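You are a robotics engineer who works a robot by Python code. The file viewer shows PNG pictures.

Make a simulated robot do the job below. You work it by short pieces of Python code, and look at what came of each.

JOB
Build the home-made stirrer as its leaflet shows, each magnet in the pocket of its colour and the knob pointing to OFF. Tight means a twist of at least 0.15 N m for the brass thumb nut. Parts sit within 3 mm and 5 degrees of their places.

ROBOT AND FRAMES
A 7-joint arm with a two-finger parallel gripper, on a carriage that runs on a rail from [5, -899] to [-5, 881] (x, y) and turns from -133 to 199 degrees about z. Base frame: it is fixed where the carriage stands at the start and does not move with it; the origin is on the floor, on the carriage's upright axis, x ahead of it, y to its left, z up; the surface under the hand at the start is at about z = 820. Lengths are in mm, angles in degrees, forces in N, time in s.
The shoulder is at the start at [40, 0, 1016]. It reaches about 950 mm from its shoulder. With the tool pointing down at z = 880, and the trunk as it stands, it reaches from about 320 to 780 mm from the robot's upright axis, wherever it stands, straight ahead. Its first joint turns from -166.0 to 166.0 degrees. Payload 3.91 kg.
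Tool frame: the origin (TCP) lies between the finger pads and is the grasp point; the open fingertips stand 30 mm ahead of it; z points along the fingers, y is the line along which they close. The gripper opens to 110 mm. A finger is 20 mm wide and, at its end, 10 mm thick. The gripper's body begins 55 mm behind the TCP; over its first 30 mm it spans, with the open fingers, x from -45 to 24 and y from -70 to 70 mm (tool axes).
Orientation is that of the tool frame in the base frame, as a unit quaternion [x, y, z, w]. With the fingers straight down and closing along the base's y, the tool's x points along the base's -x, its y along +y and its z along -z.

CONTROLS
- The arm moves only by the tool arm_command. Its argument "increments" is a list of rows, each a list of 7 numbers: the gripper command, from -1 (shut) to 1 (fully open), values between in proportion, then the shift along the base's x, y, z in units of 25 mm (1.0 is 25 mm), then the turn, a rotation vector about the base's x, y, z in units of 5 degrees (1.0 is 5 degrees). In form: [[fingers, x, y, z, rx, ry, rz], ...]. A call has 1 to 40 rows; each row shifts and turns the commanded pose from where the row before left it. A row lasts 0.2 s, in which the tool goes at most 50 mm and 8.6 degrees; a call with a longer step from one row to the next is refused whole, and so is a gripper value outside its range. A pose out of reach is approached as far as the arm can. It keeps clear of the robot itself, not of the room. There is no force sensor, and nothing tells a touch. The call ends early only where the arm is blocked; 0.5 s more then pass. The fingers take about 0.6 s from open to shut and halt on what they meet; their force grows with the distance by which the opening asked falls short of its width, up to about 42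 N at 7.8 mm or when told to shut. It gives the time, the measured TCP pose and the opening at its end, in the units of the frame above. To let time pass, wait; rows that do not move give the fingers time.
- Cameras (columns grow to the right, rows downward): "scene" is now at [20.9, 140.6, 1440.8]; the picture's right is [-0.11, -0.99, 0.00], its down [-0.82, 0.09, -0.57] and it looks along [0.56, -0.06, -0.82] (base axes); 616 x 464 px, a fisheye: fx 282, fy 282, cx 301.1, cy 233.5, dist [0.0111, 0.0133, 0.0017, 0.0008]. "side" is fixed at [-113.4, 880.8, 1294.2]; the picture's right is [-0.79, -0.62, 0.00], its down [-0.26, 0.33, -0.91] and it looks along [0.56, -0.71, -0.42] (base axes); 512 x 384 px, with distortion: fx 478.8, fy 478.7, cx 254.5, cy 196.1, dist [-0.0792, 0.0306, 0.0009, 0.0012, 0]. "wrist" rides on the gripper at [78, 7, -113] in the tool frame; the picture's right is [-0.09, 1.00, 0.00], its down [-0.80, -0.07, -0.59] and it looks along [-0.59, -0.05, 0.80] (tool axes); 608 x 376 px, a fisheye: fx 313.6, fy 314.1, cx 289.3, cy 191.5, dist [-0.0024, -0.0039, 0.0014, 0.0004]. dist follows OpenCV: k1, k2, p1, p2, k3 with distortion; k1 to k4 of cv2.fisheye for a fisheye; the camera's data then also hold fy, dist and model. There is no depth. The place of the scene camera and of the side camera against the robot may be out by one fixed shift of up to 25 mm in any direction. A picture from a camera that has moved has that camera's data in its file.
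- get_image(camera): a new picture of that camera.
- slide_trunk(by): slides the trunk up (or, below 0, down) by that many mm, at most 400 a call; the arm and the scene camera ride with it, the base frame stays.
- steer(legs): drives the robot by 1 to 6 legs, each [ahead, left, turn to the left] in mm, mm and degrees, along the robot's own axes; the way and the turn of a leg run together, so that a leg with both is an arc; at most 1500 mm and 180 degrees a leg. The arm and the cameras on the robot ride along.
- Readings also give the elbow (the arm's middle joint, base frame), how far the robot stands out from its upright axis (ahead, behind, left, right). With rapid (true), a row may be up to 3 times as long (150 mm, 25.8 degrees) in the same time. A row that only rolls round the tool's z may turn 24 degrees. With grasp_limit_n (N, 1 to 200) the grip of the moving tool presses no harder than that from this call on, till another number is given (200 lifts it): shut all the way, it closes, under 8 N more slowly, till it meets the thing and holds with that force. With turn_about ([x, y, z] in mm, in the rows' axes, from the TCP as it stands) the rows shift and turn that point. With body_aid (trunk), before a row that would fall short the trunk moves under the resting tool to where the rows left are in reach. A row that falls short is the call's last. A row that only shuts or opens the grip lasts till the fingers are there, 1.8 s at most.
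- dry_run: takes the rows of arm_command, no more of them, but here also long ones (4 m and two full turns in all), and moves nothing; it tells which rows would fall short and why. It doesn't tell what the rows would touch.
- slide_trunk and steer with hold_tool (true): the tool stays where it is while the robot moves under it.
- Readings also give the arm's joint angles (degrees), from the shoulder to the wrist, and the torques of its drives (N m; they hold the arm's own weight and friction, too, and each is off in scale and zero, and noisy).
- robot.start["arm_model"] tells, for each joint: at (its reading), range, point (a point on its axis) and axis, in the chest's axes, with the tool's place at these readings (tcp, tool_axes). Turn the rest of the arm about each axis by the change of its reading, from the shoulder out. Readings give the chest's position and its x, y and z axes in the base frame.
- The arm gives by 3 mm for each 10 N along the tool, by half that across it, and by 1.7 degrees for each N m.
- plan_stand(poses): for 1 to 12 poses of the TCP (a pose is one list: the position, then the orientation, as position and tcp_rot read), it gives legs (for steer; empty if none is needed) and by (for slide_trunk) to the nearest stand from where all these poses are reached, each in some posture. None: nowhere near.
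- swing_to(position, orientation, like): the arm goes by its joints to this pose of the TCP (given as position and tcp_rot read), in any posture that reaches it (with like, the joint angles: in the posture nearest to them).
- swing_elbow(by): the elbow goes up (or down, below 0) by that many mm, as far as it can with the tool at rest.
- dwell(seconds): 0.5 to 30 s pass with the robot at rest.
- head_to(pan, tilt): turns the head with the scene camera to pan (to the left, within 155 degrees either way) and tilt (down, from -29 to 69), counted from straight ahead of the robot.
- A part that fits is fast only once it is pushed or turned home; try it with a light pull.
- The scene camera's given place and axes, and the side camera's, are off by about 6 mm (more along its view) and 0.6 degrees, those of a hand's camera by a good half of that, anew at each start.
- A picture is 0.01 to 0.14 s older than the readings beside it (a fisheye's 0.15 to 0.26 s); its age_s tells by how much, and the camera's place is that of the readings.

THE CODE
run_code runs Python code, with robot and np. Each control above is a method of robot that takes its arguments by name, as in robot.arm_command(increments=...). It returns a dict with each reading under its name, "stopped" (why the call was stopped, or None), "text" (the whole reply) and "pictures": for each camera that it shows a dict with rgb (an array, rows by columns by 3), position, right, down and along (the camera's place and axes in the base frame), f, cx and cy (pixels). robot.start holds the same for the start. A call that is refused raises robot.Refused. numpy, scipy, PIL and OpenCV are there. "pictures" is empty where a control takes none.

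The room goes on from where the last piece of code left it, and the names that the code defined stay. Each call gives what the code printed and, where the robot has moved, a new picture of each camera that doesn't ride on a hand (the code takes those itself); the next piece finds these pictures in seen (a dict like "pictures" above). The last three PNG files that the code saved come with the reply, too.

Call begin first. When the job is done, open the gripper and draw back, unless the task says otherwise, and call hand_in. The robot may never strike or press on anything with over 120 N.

Request:
begin()

```text
The code runs in /workdir/runs/start0.
time: 0.0
position: [452.7, -104.7, 1114.7]
tcp_rot: [0.0, 1.0, 0.0, 0.0]
opening: 110.0
joint angles: [10.4, 5.0, -4.1, 102.5, 0.4, 72.5, -14.5]
joint torques: [-1.45, -11.95, -0.62, -8.06, -0.27, 0.05, 0.11]
elbow: [110.0, -12.3, 1390.7]
trunk travel left (down, up): [-461.0, 129.0]
robot x, y, heading: [-0.9, 3.1, -0.0]
stands out: [500.0, 209.0, 1092.0, 1110.0]
chest position: [0.0, 0.8, 1016.1]
chest axes: [[1.0, 0.0, 0.0], [0.0, 1.0, 0.0], [0.0, 0.0, 1.0]]
head pan, tilt: [-6.1, 55.6]
at 0 s; pictures: scene, side
```

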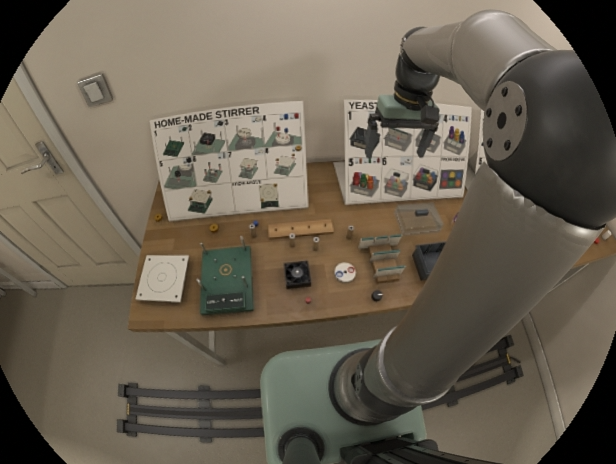

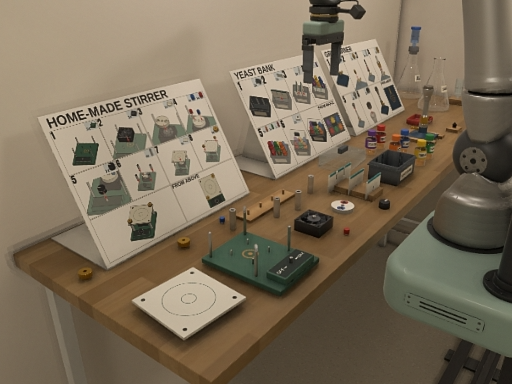

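```python
from PIL import Image
import cv2, json
print(robot.start.keys())
print(robot.start['arm_model'])
for k,v in robot.start['pictures'].items():
    print(k,{a:b for a,b in v.items() if a!='rgb'})
def save(img,name,scale=1,crop=None):
    if crop is not None:
        x0,y0,x1,y1=crop; img=img[y0:y1,x0:x1]
    if scale!=1: img=cv2.resize(img,None,fx=scale,fy=scale,interpolation=cv2.INTER_CUBIC)
    Image.fromarray(img).save(name)
save(robot.start['pictures']['scene']['rgb'],'a.png',4,(120,90,440,340))
save(robot.start['pictures']['side']['rgb'],'b.png',3,(20,60,420,360))
w=robot.get_image(camera='wrist')
print(w.keys()); print(w['text'])
print({a:b for a,b in w['pictures']['wrist'].items() if a!='rgb'})
save(w['pictures']['wrist']['rgb'],'c.png',2)
```

```text
dict_keys(['stopped', 'text', 'time', 'position', 'tcp_rot', 'opening', 'joint angles', 'joint torques', 'elbow', 'trunk travel left (down, up)', 'robot x, y, heading', 'stands out', 'chest position', 'chest axes', 'head pan, tilt', 'pictures', 'arm_model'])
{'at': [10.36, 4.99, -4.06, 102.53, 0.38, 72.5, -14.51], 'range': [[-164.0, 164.0], [-84.0, 118.0], [-147.0, 147.0], [2.0, 147.0], [-164.0, 164.0], [-115.0, 115.0], [-172.0, 172.0]], 'point': [[40.0, 0.0, -160.0], [40.0, 0.0, 0.0], [49.8, -1.8, 113.6], [109.0, -15.3, 375.3], [226.4, -45.5, 376.7], [452.4, -104.0, 303.1], [452.4, -104.0, 233.1]], 'axis': [[0.0, 0.0, -1.0], [0.1799, 0.9837, 0.0], [0.0855, -0.0156, 0.9962], [0.2488, 0.9685, -0.0062], [0.9233, -0.2391, -0.3008], [0.2507, 0.9681, 0.0001], [-0.0001, 0.0001, -1.0]], 'slides': [False, False, False, False, False, False, False], 'tcp': [452.4, -104.0, 98.1], 'tool_axes': [[-1.0, 0.0002, 0.0001], [0.0002, 1.0, 0.0001], [-0.0001, 0.0001, -1.0]]}
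scene {'position': array([  20.9,  140.6, 1440.8]), 'right': array([-0.1059, -0.9944,  0.    ]), 'down': array([-0.8203,  0.0874, -0.5653]), 'along': array([ 0.5621, -0.0599, -0.8249]), 'f': 282.0, 'cx': 301.1, 'cy': 233.5, 'fy': 282.0, 'dist': array([0.0111, 0.0133, 0.0017, 0.0008]), 'model': 'fisheye', 'age_s': 0.161}
wrist {'position': array([ 374.9,  -97.1, 1228.7]), 'right': array([8.92e-02, 9.96e-01, 4.00e-04]), 'down': array([ 0.8001, -0.0719,  0.5956]), 'along': array([ 0.5932, -0.0527, -0.8033]), 'f': 313.6, 'cx': 289.3, 'cy': 191.5, 'fy': 314.1, 'dist': array([-0.0024, -0.0039,  0.0014,  0.0004]), 'model': 'fisheye', 'age_s': 0.225}
side {'position': array([-113.4,  880.8, 1294.2]), 'right': array([-0.7855, -0.6189,  0.    ]), 'down': array([-0.2606,  0.3307, -0.907 ]), 'along': array([ 0.5614, -0.7125, -0.421 ]), 'f': 478.8, 'cx': 254.5, 'cy': 196.1, 'fy': 478.7, 'dist': array([-0.0792,  0.0306,  0.0009,  0.0012,  0.    ]), 'model': 'radial', 'age_s': 0.109}
dict_keys(['stopped', 'text', 'taken', 'pictures'])
taken
{'position': array([ 374.9,  -97.1, 1228.7]), 'right': array([8.92e-02, 9.96e-01, 4.00e-04]), 'down': array([ 0.8001, -0.0719,  0.5956]), 'along': array([ 0.5932, -0.0527, -0.8033]), 'f': 313.6, 'cx': 289.3, 'cy': 191.5, 'fy': 314.1, 'dist': array([-0.0024, -0.0039,  0.0014,  0.0004]), 'model': 'fisheye', 'age_s': 0.225}
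at 0 s; pictures: a.png, b.png, c.png
```

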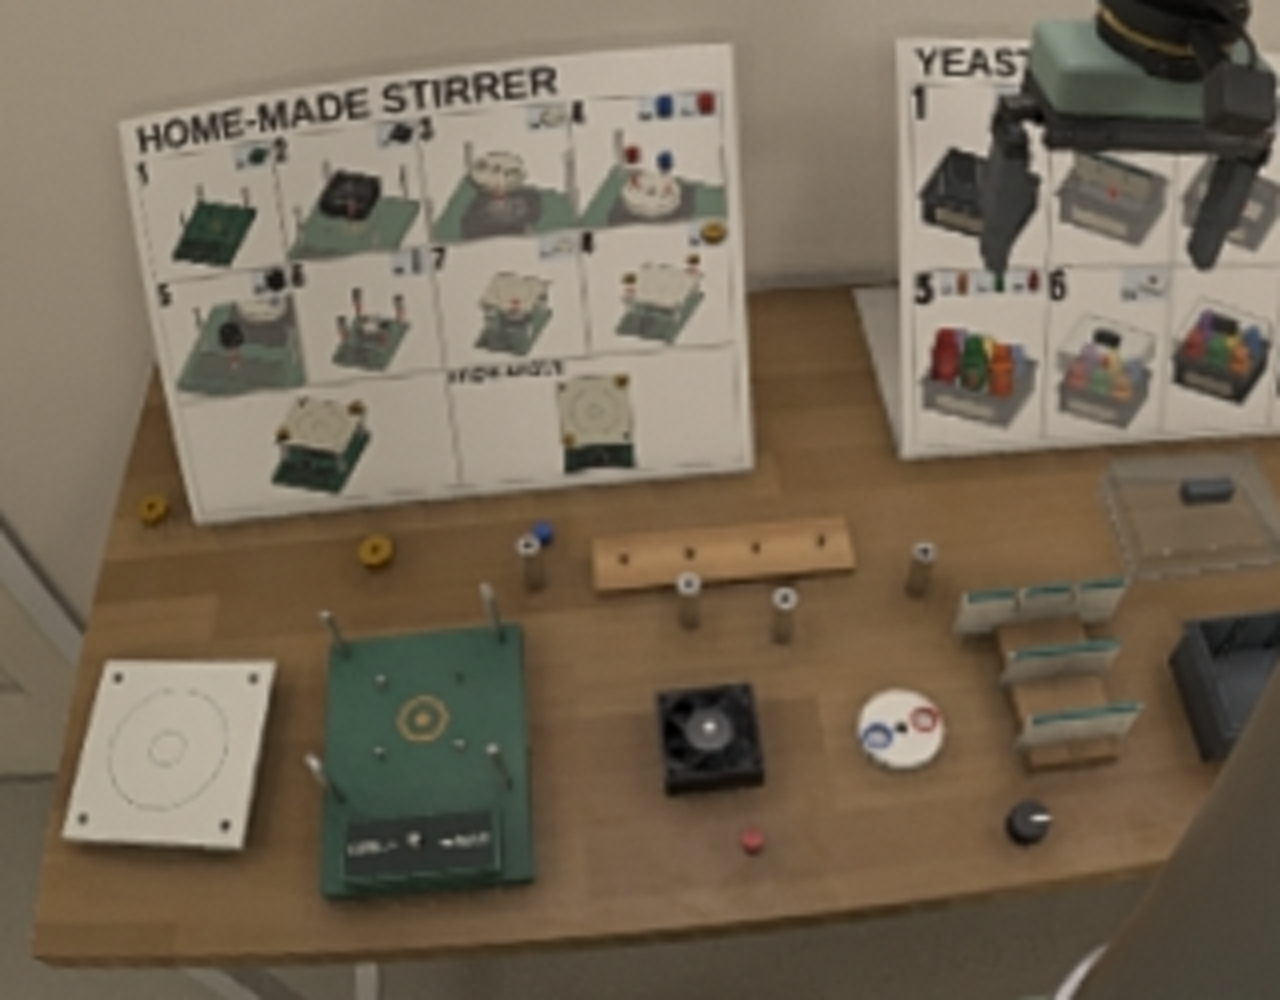

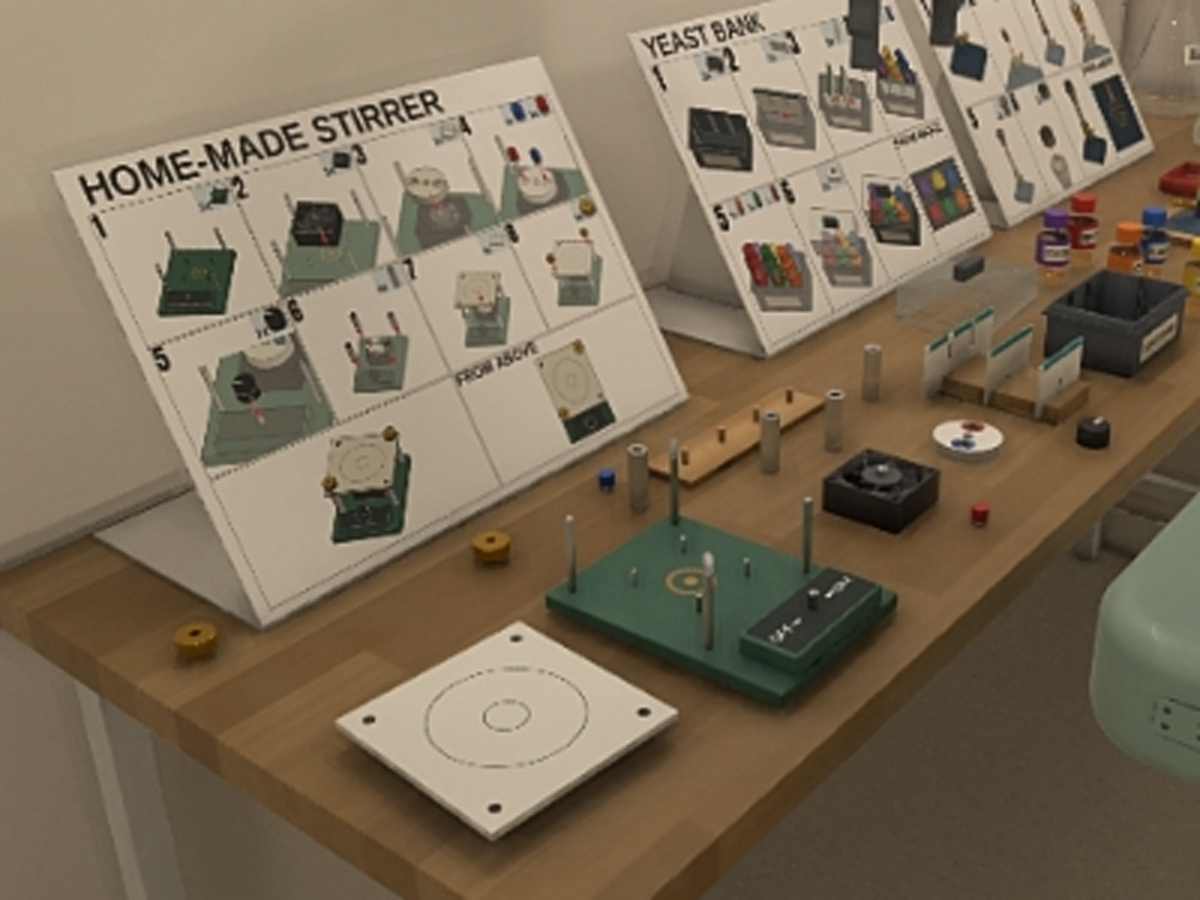

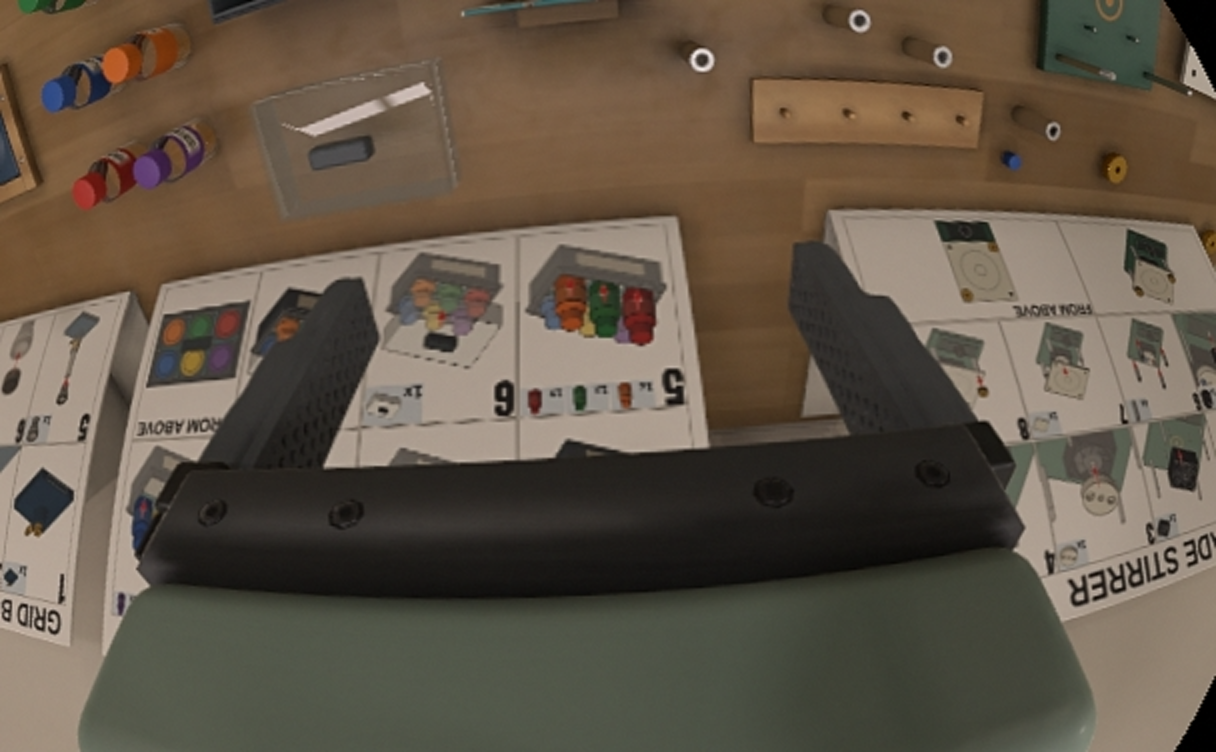

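```python
from scipy.spatial.transform import Rotation as Rot
def Kof(p): return np.array([[p['f'],0,p['cx']],[0,p.get('fy',p['f']),p['cy']],[0,0,1.]])
def Rof(p):
    R=np.array([p['right'],p['down'],p['along']],float)
    U,S,Vt=np.linalg.svd(R); return U@Vt
def rays(p,uv):
    uv=np.array(uv,float).reshape(-1,1,2)
    if p['model']=='fisheye':
        x=(uv[:,0,0]-p['cx'])/p['f']; y=(uv[:,0,1]-p['cy'])/p['fy']
        rd=np.hypot(x,y); th=rd.copy(); k=p['dist']
        for i in range(15):
            t2=th*th
            th=rd/(1+k[0]*t2+k[1]*t2**2+k[2]*t2**3+k[3]*t2**4)
        s=np.sin(th)/np.maximum(rd,1e-9)
        d=np.c_[x*s,y*s,np.cos(th)]
    else:
        n=cv2.undistortPoints(uv,Kof(p),np.array(p['dist'],float)).reshape(-1,2)
        d=np.c_[n,np.ones(len(n))]; d/=np.linalg.norm(d,axis=1)[:,None]
    return d@Rof(p)
def proj(p,X):
    X=np.array(X,float).reshape(-1,3)
    c=(X-np.array(p['position']))@Rof(p).T
    if p['model']=='fisheye':
        r=np.hypot(c[:,0],c[:,1]); th=np.arctan2(r,c[:,2]); k=p['dist']; t2=th*th
        rd=th*(1+k[0]*t2+k[1]*t2**2+k[2]*t2**3+k[3]*t2**4)
        s=rd/np.maximum(r,1e-9)
        return np.c_[p['f']*c[:,0]*s+p['cx'],p['fy']*c[:,1]*s+p['cy']]
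    else:
        uv,_=cv2.projectPoints(c,np.zeros(3),np.zeros(3),Kof(p),np.array(p['dist'],float))
        return uv.reshape(-1,2)
def onz(p,uv,z):
    d=rays(p,uv); o=np.array(p['position'],float)
    t=(z-o[2])/d[:,2]
    return o+d*t[:,None]
def tri(obs):
    A=np.zeros((3,3));b=np.zeros(3)
    for p,uv in obs:
        d=rays(p,uv)[0]; M=np.eye(3)-np.outer(d,d); A+=M; b+=M@np.array(p['position'])
    X=np.linalg.solve(A,b)
    return X,[np.round(proj(p,X)[0]-np.array(uv),1) for p,uv in obs]
np.set_printoptions(precision=2,suppress=True,linewidth=160)
S0=robot.start['pictures']['scene']; D0=robot.start['pictures']['side']
def sc(u,v): return (120+(u+.5)/4-.5,90+(v+.5)/4-.5)
def sd(u,v): return (20+(u+.5)/3-.5,60+(v+.5)/3-.5)
pts={'nutA':((151,507),(196,634)),'nutB':((375,548),(491,541)),'blue':((541,531),(606,475)),'red':((751,838),(980,510)),
'sp1':((528,545),(637,449)),'sp2':((688,583),(769,415)),'sp3':((784,598),(834,394)),'sp4':((924,552),(872,347)),
'fan':((709,727),(882,468)),'disc':((901,728),(968,434)),'knob':((1029,819),(1094,424)),'basec':((423,718),(688,581)),'plate':((167,748),(506,715)),
'leafBL':((197,523),(262,628)),'leafBR':((752,468),(688,398)),'leafTL':((120,123),(53,172)),'leafTR':((731,44),(540,57))}
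for k,(a,b) in pts.items():
    X,e=tri([(S0,sc(*a)),(D0,sd(*b))]); print(k,X,e)
```

```text
nutA [546.01 520.08 829.38] [array([-0.1, -0.1]), array([0.2, 0.2])]
nutB [489.45 335.99 827.6 ] [array([-0.2, -0.6]), array([0.6, 0.6])]
blue [493.58 219.06 825.66] [array([-0.3, -0.9]), array([1. , 0.8])]
red [259.73 102.05 826.28] [array([-0.7, -1.8]), array([2., 1.])]
sp1 [459.23 223.83 858.09] [array([-0.5, -1.2]), array([1.3, 1.1])]
sp2 [420.42 123.46 857.34] [array([-0.6, -1.6]), array([1.6, 1.2])]
sp3 [403.08  65.27 857.82] [array([-0.7, -1.8]), array([1.8, 1.3])]
sp4 [429.39 -29.64 857.42] [array([-0.7, -1.9]), array([1.8, 1.3])]
fan [326.56 119.87 843.29] [array([-0.7, -2. ]), array([2.1, 1.3])]
disc [322.44   2.14 825.27] [array([-0.8, -2.2]), array([2.3, 1.3])]
knob [250.55 -62.29 830.95] [array([-1. , -2.4]), array([2.6, 1.1])]
basec [355.77 296.46 828.21] [array([-0.5, -1.5]), array([1.8, 1.3])]
plate [341.05 467.33 835.9 ] [array([-0.4, -1. ]), array([1.4, 1.1])]
leafBL [534.76 483.18 818.83] [array([-0.1, -0.3]), array([0.3, 0.3])]
leafBR [541.15  67.37 817.21] [array([-0.4, -1.1]), array([1. , 0.9])]
leafTL [ 684.8   483.86 1073.82] [array([0.1, 0.2]), array([-0.2, -0.3])]
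leafTR [ 693.83   65.78 1071.47] [array([-0.1, -0.3]), array([0.2, 0.3])]
at 0 s; pictures: none, as the robot has not moved
```

```python
import pickle, time
ST={}
def upd(r):
    if 'position' in r: ST.update({k:v for k,v in r.items() if k!='pictures'})
    return r
upd(robot.start)
r=upd(robot.steer(legs=[[0,230,0]]))
print(r['text'])
```

```text
time: 1.9
position: [451.0, 119.4, 1113.9]
tcp_rot: [0.004, 1.0, 0.001, 0.0]
opening: 110.0
joint angles: [10.4, 5.0, -4.1, 102.5, 0.4, 72.5, -14.5]
joint torques: [-1.54, -11.2, -0.27, -8.41, -0.24, 0.13, 0.08]
elbow: [109.5, 207.8, 1390.9]
trunk travel left (down, up): [-461.0, 129.0]
robot x, y, heading: [-3.0, 224.8, -0.5]
stands out: [500.0, 209.0, 866.0, 1337.0]
chest position: [-1.3, 226.1, 1016.5]
chest axes: [[1.0, -0.009, -0.0001], [0.009, 1.0, -0.0001], [0.0001, 0.0001, 1.0]]
head pan, tilt: [-6.1, 55.6]
at 2 s; pictures: scene, side
```

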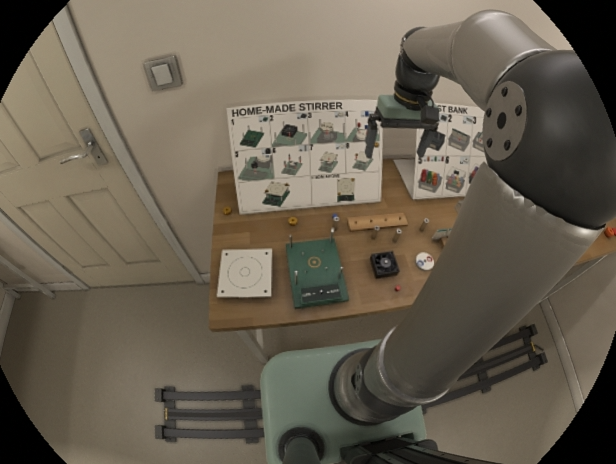

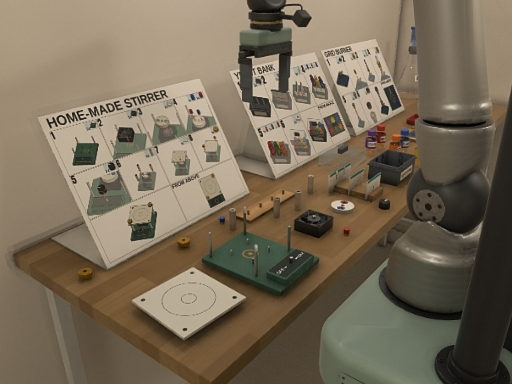

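```python
R0=Rot.from_quat([0,1,0,0])
def ori(yaw=0,pitch=0,roll=0):
    # pitch>0: fingers lean toward +x (before yaw)
    return Rot.from_euler('z',yaw,degrees=True)*Rot.from_euler('y',-pitch,degrees=True)*Rot.from_euler('x',roll,degrees=True)*R0
CMD={'p':np.array(ST['position'],float),'R':Rot.from_quat(ST['tcp_rot']),'g':1.0}
def sync():
    CMD['p']=np.array(ST['position'],float); CMD['R']=Rot.from_quat(ST['tcp_rot'])
def gval(op): return float(np.clip(op/55.-1,-1,1))
def mkrows(p,R,g,step,astep,p0=None,Rs=None):
    p0=CMD['p'] if p0 is None else p0; Rs=CMD['R'] if Rs is None else Rs
    dp=np.array(p,float)-p0; dr=np.degrees((R*Rs.inv()).as_rotvec())
    n=int(max(1,np.ceil(np.linalg.norm(dp)/step-1e-6),np.ceil(np.linalg.norm(dr)/astep-1e-6)))
    return [[g]+list(dp/n/25)+list(dr/n/5)]*n
def meas(): return np.array(ST['position'],float),Rot.from_quat(ST['tcp_rot'])
def err():
    p,R=meas(); return p-CMD['p'],np.degrees((R*CMD['R'].inv()).as_rotvec())
def status(tag=''):
    e=err(); print(tag,'t',ST['time'],'pos',ST['position'],'op',ST['opening'],'err',e[0],e[1],'q',ST['joint angles'],'stopped',ST.get('stopped'))
def move(p=None,R=None,op=None,step=25,astep=6,hold=0,quiet=False,**kw):
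    p=CMD['p'] if p is None else np.array(p,float); R=CMD['R'] if R is None else R
    if op is not None: CMD['g']=gval(op)
    rows=mkrows(p,R,CMD['g'],step,astep)+[[CMD['g'],0,0,0,0,0,0]]*hold
    rows=[[float(x) for x in r] for r in rows]
    r=None
    for i in range(0,len(rows),40):
        r=upd(robot.arm_command(increments=rows[i:i+40],**kw))
        if r['stopped']:
            print('STOPPED',r['stopped'],r['text']); sync(); return r
    CMD['p']=p.copy(); CMD['R']=R
    if not quiet: status()
    return r
PICS={}
def shot(name,cam='wrist'):
    p=robot.get_image(camera=cam)['pictures'][cam]
    p=dict(p); p['tcp'],p['tR']=meas(); p['op']=ST['opening']; p['joints']=list(ST['joint angles']); PICS[name]=p; return p
r=move([480,180,1130],ori(0,35),hold=2)
print(r['text']); print(r['pictures'].keys())
p=shot('L0'); save(p['rgb'][::-1,::-1],'a.png',2)
```

```text
t 4.1 pos [477.9, 178.6, 1130.8] op 110.0 err [-2.1 -1.4  0.8] [-0.04  0.34 -0.25] q [6.8, -9.1, -0.9, 120.9, 7.7, 33.9, -13.1] stopped None
time: 4.1
position: [477.9, 178.6, 1130.8]
tcp_rot: [0.002, 0.955, -0.001, 0.298]
opening: 110.0
joint angles: [6.8, -9.1, -0.9, 120.9, 7.7, 33.9, -13.1]
joint torques: [-1.34, -6.71, -0.78, -9.07, -0.13, -0.45, 0.05]
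elbow: [18.1, 229.1, 1398.9]
joints allow a turn about the tool's z of: [230.0, -220.0]
trunk travel left (down, up): [-461.0, 129.0]
robot x, y, heading: [-3.2, 227.4, -0.2]
stands out: [505.0, 209.0, 866.0, 1338.0]
chest position: [-2.2, 226.7, 1016.5]
chest axes: [[1.0, -0.009, 0.0], [0.009, 1.0, 0.0], [0.0, 0.0, 1.0]]
head pan, tilt: [-6.1, 55.6]
dict_keys([])
at 4 s; pictures: scene, side, a.png
```

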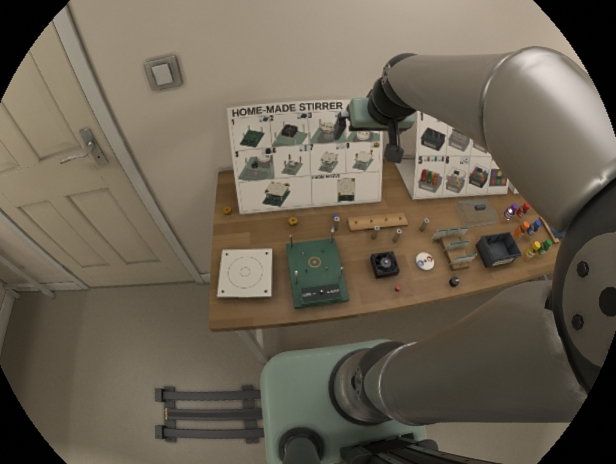

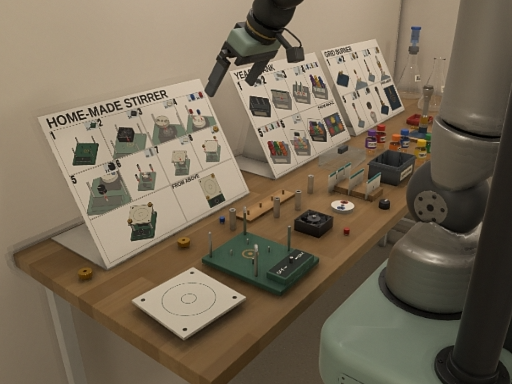

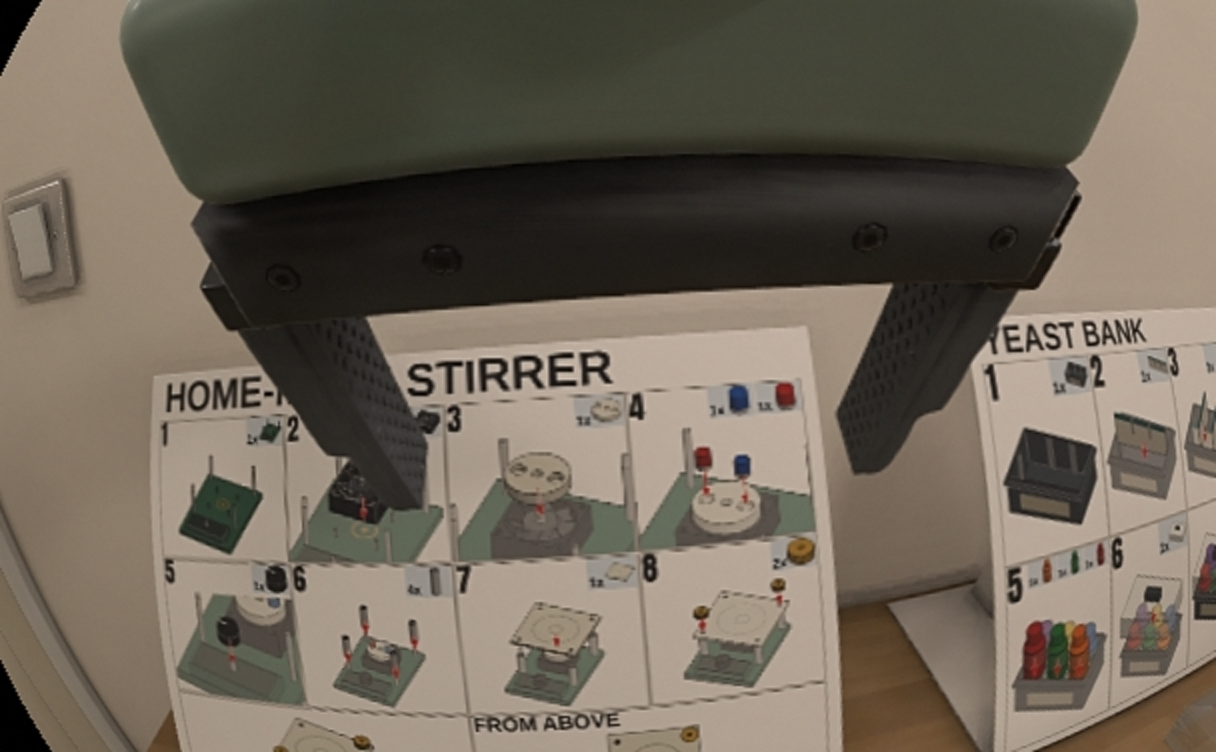

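```python
r=move([570,170,1065],ori(0,35),hold=2)
p=shot('L1'); save(p['rgb'][::-1,::-1],'a.png',3,(80,130,530,376))
r=move([570,370,1065],ori(0,35),hold=2)
p=shot('L2'); save(p['rgb'][::-1,::-1],'b.png',3,(80,130,530,376))
r=move([510,370,965],ori(0,35),hold=2)
p=shot('L3'); save(p['rgb'][::-1,::-1],'c.png',3,(80,130,530,376))
```

```text
t 5.7 pos [568.5, 167.7, 1064.3] op 110.0 err [-1.5 -2.3 -0.7] [-0.15 -0.02 -0.29] q [6.6, 7.9, -0.9, 113.6, 10.9, 24.2, -16.4] stopped None
 t 7.8 pos [568.5, 368.9, 1063.1] op 110.0 err [-1.5 -1.1 -1.9] [-0.12 -0.02 -0.4 ] q [-22.9, 10.7, -3.6, 110.0, -22.8, 27.8, 36.5] stopped None
 t 9.5 pos [509.1, 370.1, 966.1] op 110.0 err [-0.9  0.1  1.1] [-0.01 -0.02 -0.36] q [-37.9, 12.5, -16.7, 126.9, -47.8, 12.4, 66.7] stopped None
at 10 s; pictures: scene, side, a.png, b.png, c.png
```

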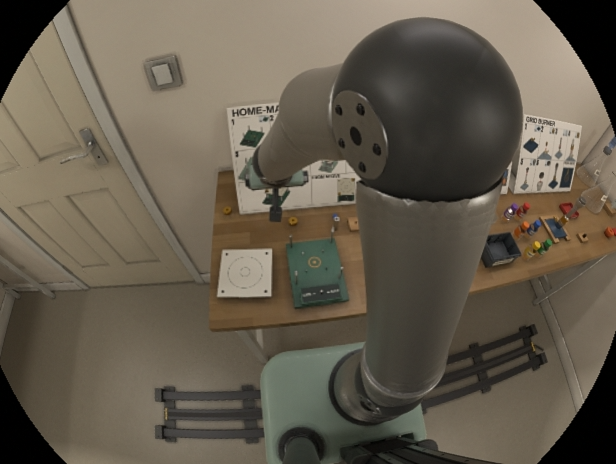

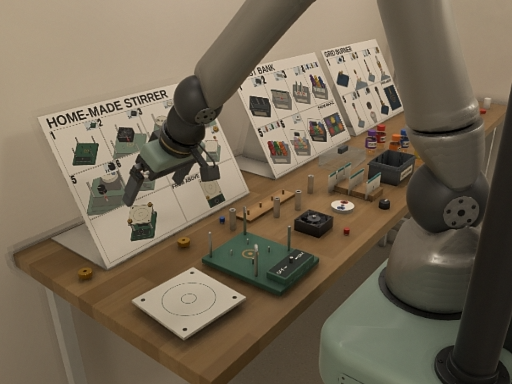

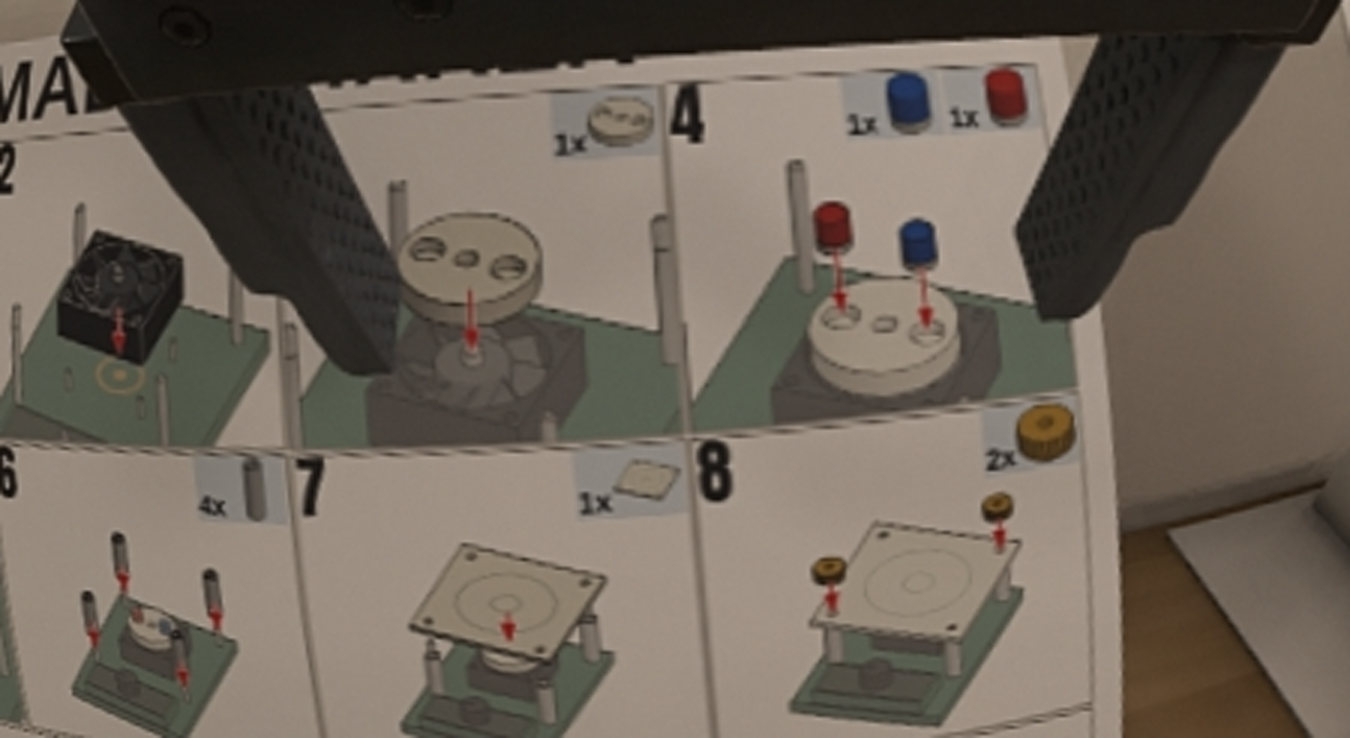

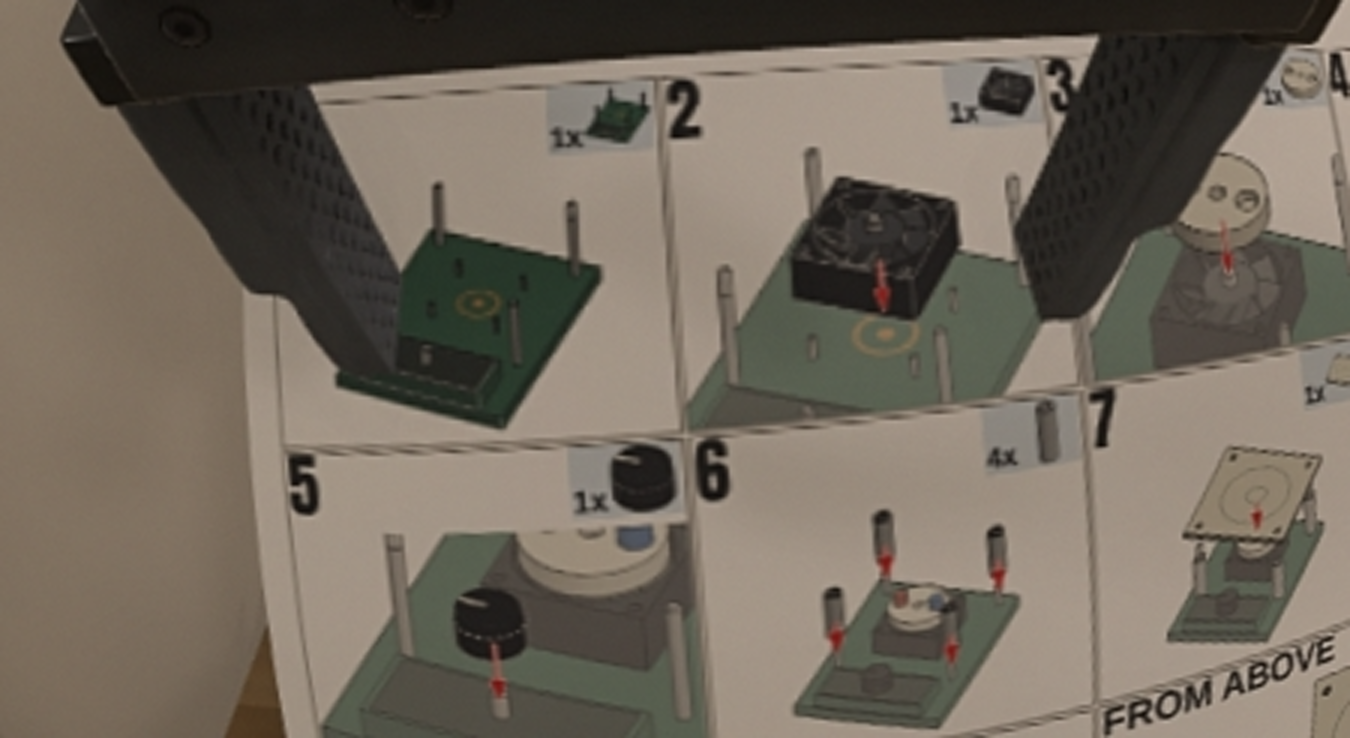

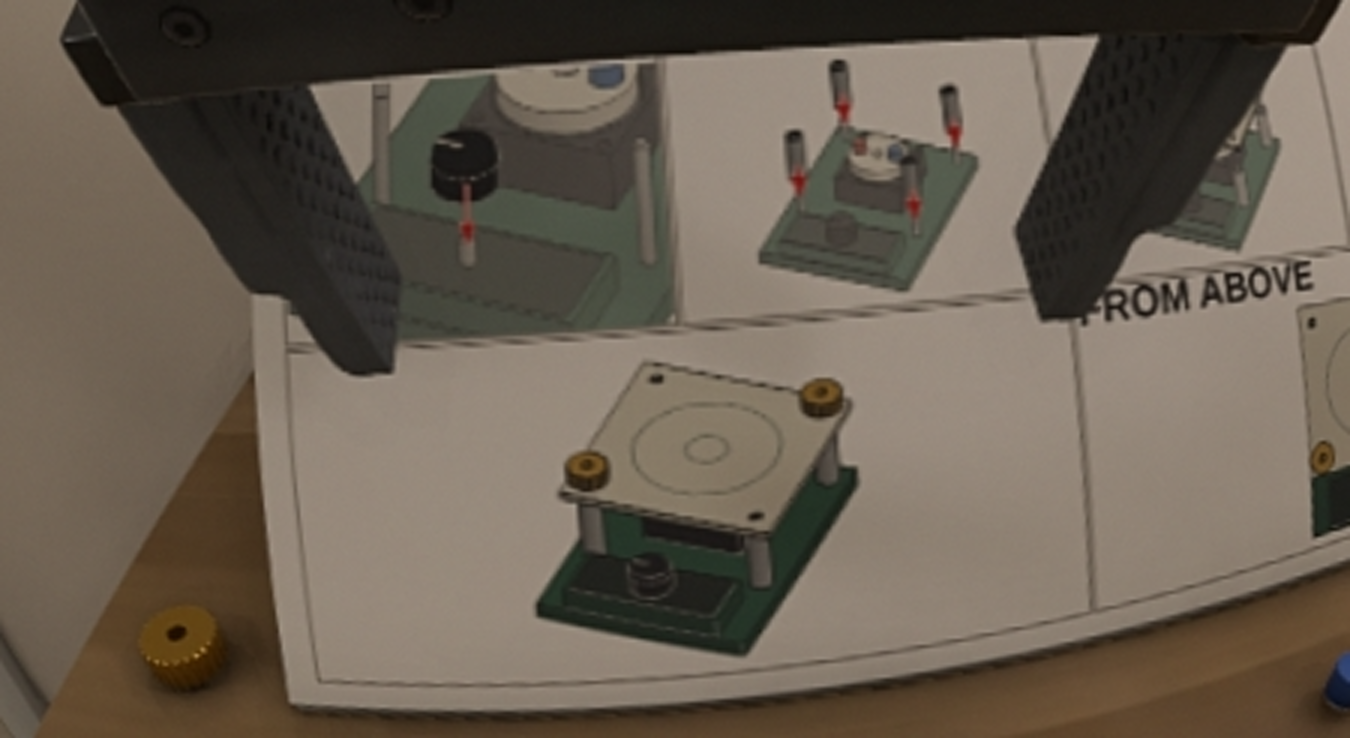

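```python
r=move([510,170,965],ori(0,35),hold=2)
p=shot('L4'); save(p['rgb'][::-1,::-1],'a.png',4,(160,150,460,376))
r=move([400,200,1030],ori(0,10),hold=0)
r=move([360,300,1000],ori(0,0),hold=2)
p=shot('V0'); save(p['rgb'][::-1,::-1],'b.png',3,(80,130,530,376))
```

```text
t 11.8 pos [509.8, 168.6, 965.1] op 110.0 err [-0.2 -1.4  0.1] [-0.04 -0.02 -0.25] q [40.9, 11.0, 34.7, 131.1, -13.5, 5.2, 4.0] stopped None
 t 13.4 pos [398.4, 200.7, 1031.9] op 110.0 err [-1.6  0.7  1.9] [-0.22  0.02 -0.13] q [55.6, -8.2, 47.9, 128.2, 9.6, 47.7, -13.6] stopped None
 t 14.9 pos [359.4, 299.9, 1000.7] op 110.0 err [-0.6 -0.1  0.7] [ 0.    0.   -0.11] q [52.6, -5.6, 63.0, 130.4, 6.4, 52.4, 5.9] stopped None
at 15 s; pictures: scene, side, a.png, b.png
```

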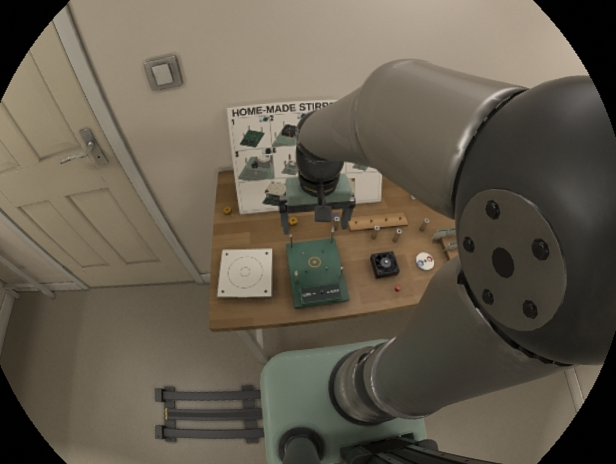

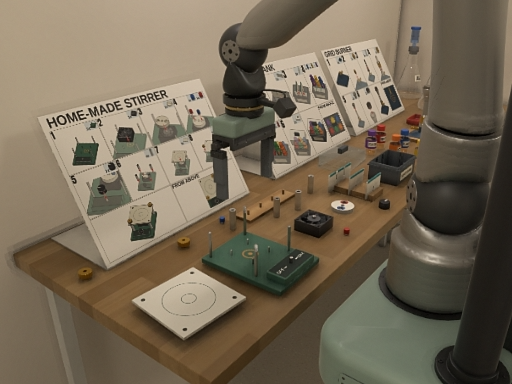

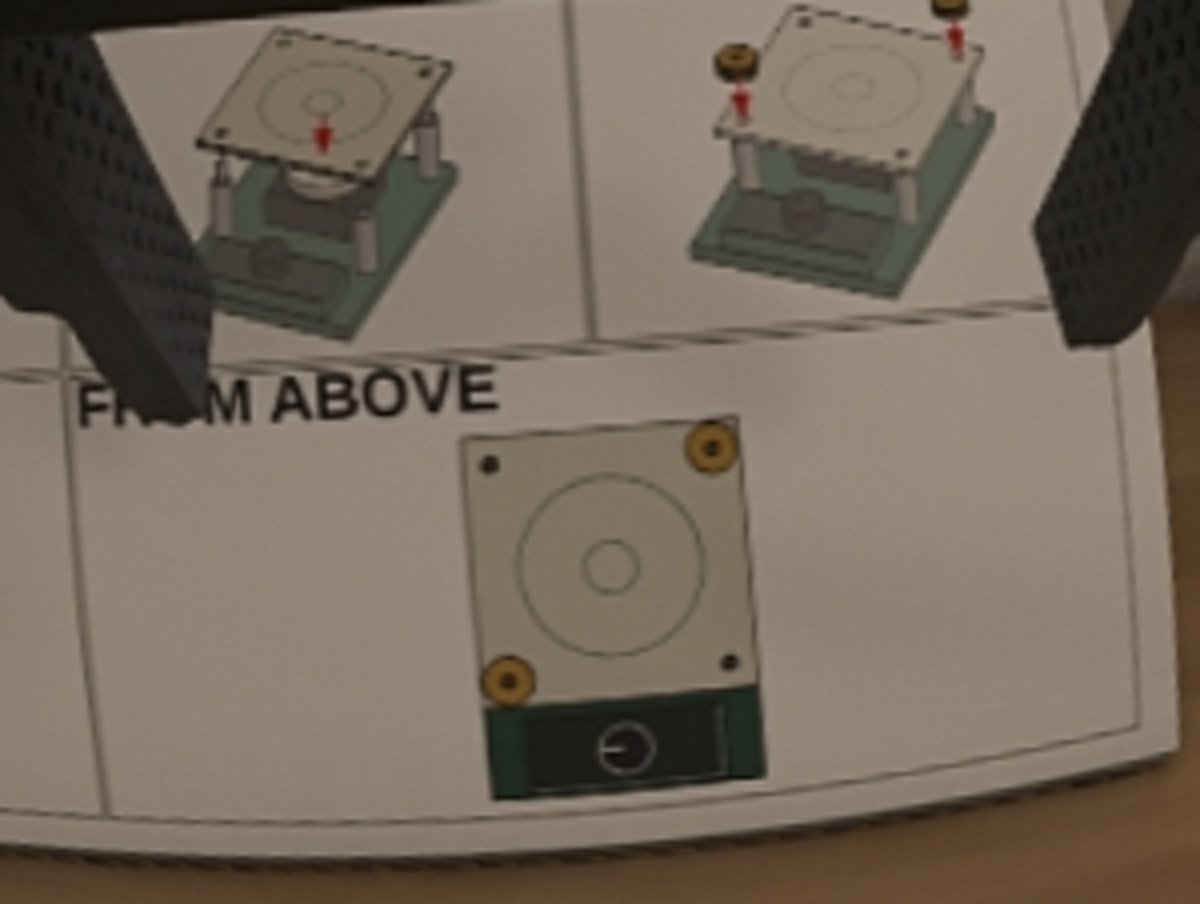

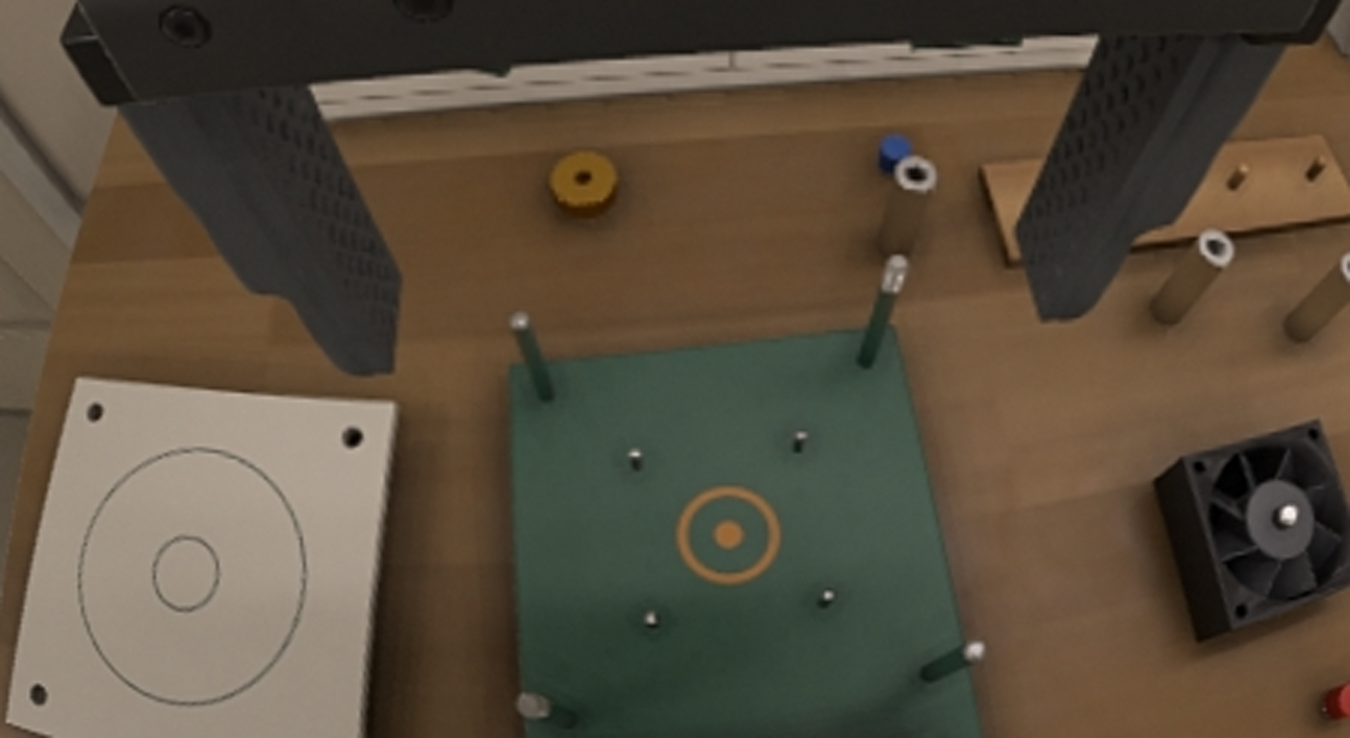

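```python
for k,p in PICS.items():
    c=p['tR'].inv().apply(np.array(p['position'])-p['tcp'])
    Rc=p['tR'].inv()*Rot.from_matrix(Rof(p).T)
    print(k,c,np.degrees(Rc.as_rotvec()),p['position'],p['age_s'])
for i in range(4):
    r=upd(robot.dwell(seconds=0.5)); p=shot('tmp')
    print(r['position'],r['tcp_rot'],r['chest position'],r['robot x, y, heading'],p['position'],p['along'],r['joint angles'],r['joint torques'])
```

```text
L0 [  77.23    5.8  -112.37] [-27.64 -30.21  91.35] [ 350.5  185.  1179.3] 0.229
L1 [  77.21    7.64 -111.89] [-27.62 -29.99  91.52] [ 441.1  176.1 1111.6] 0.227
L2 [  76.2     6.02 -112.64] [-27.64 -30.15  91.46] [ 441.5  375.9 1111.6] 0.224
L3 [  77.72    5.08 -112.71] [-27.64 -30.21  91.43] [ 380.8  376.  1013.8] 0.222
L4 [  78.6     7.6  -112.85] [-27.63 -30.06  91.48] [ 380.7  176.8 1012.4] 0.236
V0 [  76.51    5.25 -113.9 ] [-27.56 -30.19  91.56] [ 282.9  305.3 1114.6] 0.232
[359.5, 299.8, 1000.8] [0.001, 1.0, 0.001, 0.0] [-2.2, 226.7, 1016.4] [-3.2, 227.4, -0.2] [ 282.9  305.1 1114.7] [ 0.59 -0.05 -0.8 ] [52.7, -5.6, 62.9, 130.4, 6.4, 52.4, 5.8] [-1.51, -2.45, -1.56, -7.02, -0.25, 0.09, 0.1]
[359.4, 299.8, 1000.9] [0.001, 1.0, 0.001, 0.0] [-2.2, 226.7, 1016.4] [-3.2, 227.4, -0.2] [ 282.9  305.  1114.7] [ 0.59 -0.05 -0.8 ] [52.7, -5.6, 62.9, 130.4, 6.4, 52.4, 5.8] [-1.41, -2.5, -1.32, -7.08, -0.25, 0.12, 0.11]
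[359.4, 299.8, 1000.9] [0.001, 1.0, 0.001, 0.0] [-2.2, 226.7, 1016.4] [-3.2, 227.4, -0.2] [ 282.9  305.  1114.7] [ 0.59 -0.05 -0.8 ] [52.7, -5.7, 62.9, 130.4, 6.4, 52.4, 5.8] [-1.81, -2.24, -1.52, -6.97, -0.25, 0.06, 0.1]
[359.4, 299.8, 1000.9] [0.001, 1.0, 0.001, 0.0] [-2.2, 226.7, 1016.4] [-3.2, 227.4, -0.2] [ 282.9  305.  1114.7] [ 0.59 -0.05 -0.8 ] [52.7, -5.6, 62.9, 130.4, 6.4, 52.4, 5.8] [-1.51, -2.25, -1.49, -7.45, -0.24, 0.07, 0.08]
at 17 s; pictures: scene, side
```

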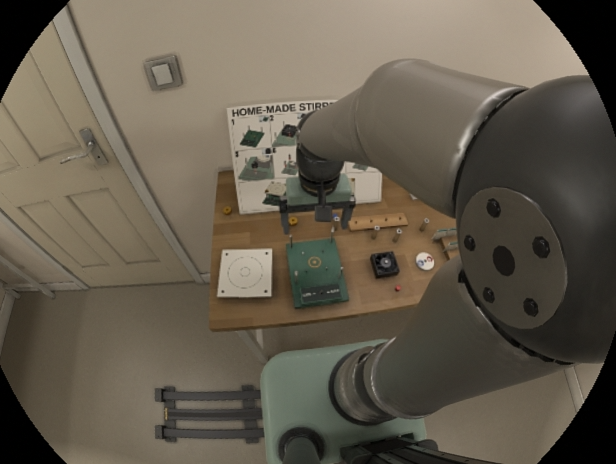

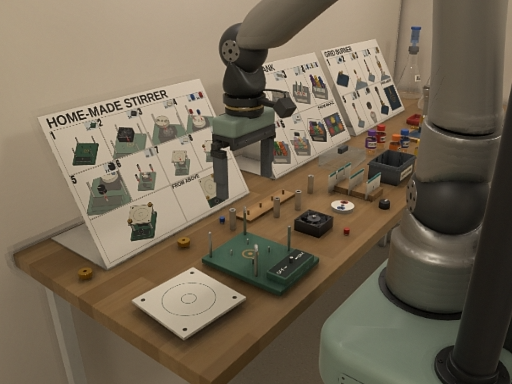

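```python
CAMT=np.array([77.3,6.3,-112.7])
def viewpose(target,dist,yaw,pitch=0,roll=0,ang=17):
    R=ori(yaw,pitch,roll)
    d=R.apply([-np.sin(np.radians(ang)),-0.03,np.cos(np.radians(ang))])
    cam=np.array(target,float)-d*dist
    return cam-R.apply(CAMT),R
views=[((355,350,830),300,0,0,0),((355,370,830),270,40,0,0),((355,370,830),270,85,0,0),((355,350,830),330,120,-10,0),((355,360,830),280,30,15,-15),
((355,370,830),280,-45,0,0),((355,370,830),280,-90,0,0),((355,350,830),330,-125,-10,0),((355,360,830),280,-20,-20,15)]
ims=[]
for i,v in enumerate(views):
    P,R=viewpose(*v); print(P)
    d=robot.dry_run(increments=[[float(x) for x in r] for r in mkrows(P,R,1,200,60)])
    if i==0: print(d['text'])
    r=move(P,R,hold=3,astep=7)
    if r['stopped']: break
    p=shot('C%d'%i); ims.append(p['rgb'][:240])
while len(ims)%2: ims.append(np.zeros_like(ims[0]))
save(np.vstack([np.hstack(ims[i:i+2]) for i in range(0,len(ims),2)]),'a.png',1)
```

```text
[ 344.59  352.7  1004.19]
every row is in reach
 t 18.2 pos [345.0, 352.4, 1003.1] op 110.0 err [ 0.41 -0.3  -1.09] [ 0.    0.   -0.11] q [50.3, -7.6, 69.2, 129.8, 9.0, 53.2, 12.9] stopped None
[352.59 370.32 975.5 ]
 t 20.2 pos [351.9, 368.8, 974.9] op 110.0 err [-0.69 -1.52 -0.6 ] [-0.04  0.11 -0.01] q [45.4, 7.8, 74.2, 130.1, -10.2, 48.4, -5.0] stopped None
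[353.06 368.52 975.5 ]
 t 22.3 pos [353.5, 367.8, 976.2] op 110.0 err [ 0.44 -0.72  0.7 ] [-0.08 -0.08  0.06] q [53.2, 14.4, 85.0, 130.0, -18.9, 50.3, -41.5] stopped None
[ 343.71  362.35 1033.13]
 t 24.2 pos [343.5, 359.6, 1032.9] op 110.0 err [-0.21 -2.75 -0.23] [-0.08 -0.29 -0.11] q [67.3, 19.5, 109.6, 127.5, -31.6, 65.3, -61.8] stopped None
[296.65 375.   972.97]
 t 27.7 pos [296.2, 373.6, 975.0] op 110.0 err [-0.45 -1.4   2.03] [-0.18  0.02 -0.03] q [79.3, 16.5, 128.5, 145.7, -47.4, 46.0, 55.1] stopped None
[353.26 374.71 985.07]
 t 30.6 pos [351.9, 373.8, 985.7] op 110.0 err [-1.36 -0.91  0.63] [-0.04  0.51  0.08] q [83.2, -6.0, 105.8, 129.0, 7.7, 50.0, 62.2] stopped None
[357.1  374.56 985.07]
 t 32.7 pos [355.6, 372.6, 986.1] op 110.0 err [-1.5  -1.96  1.03] [ 0.24  0.41 -0.  ] q [77.3, -10.9, 96.7, 128.5, 14.5, 51.3, 99.8] stopped None
[ 348.58  334.55 1033.13]
 t 35.7 pos [346.9, 333.8, 1033.8] op 110.0 err [-1.68 -0.75  0.67] [ 0.16  0.13 -0.  ] q [72.6, -37.9, 64.4, 132.2, 46.6, 69.9, 93.4] stopped None
[386.25 308.07 972.82]
 t 39.4 pos [384.9, 306.6, 972.8] op 110.0 err [-1.35 -1.47 -0.02] [0.1  0.03 0.22] q [123.2, -20.7, 116.2, 123.6, 39.5, 70.9, -7.6] stopped None
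at 39 s; pictures: scene, side, a.png
```

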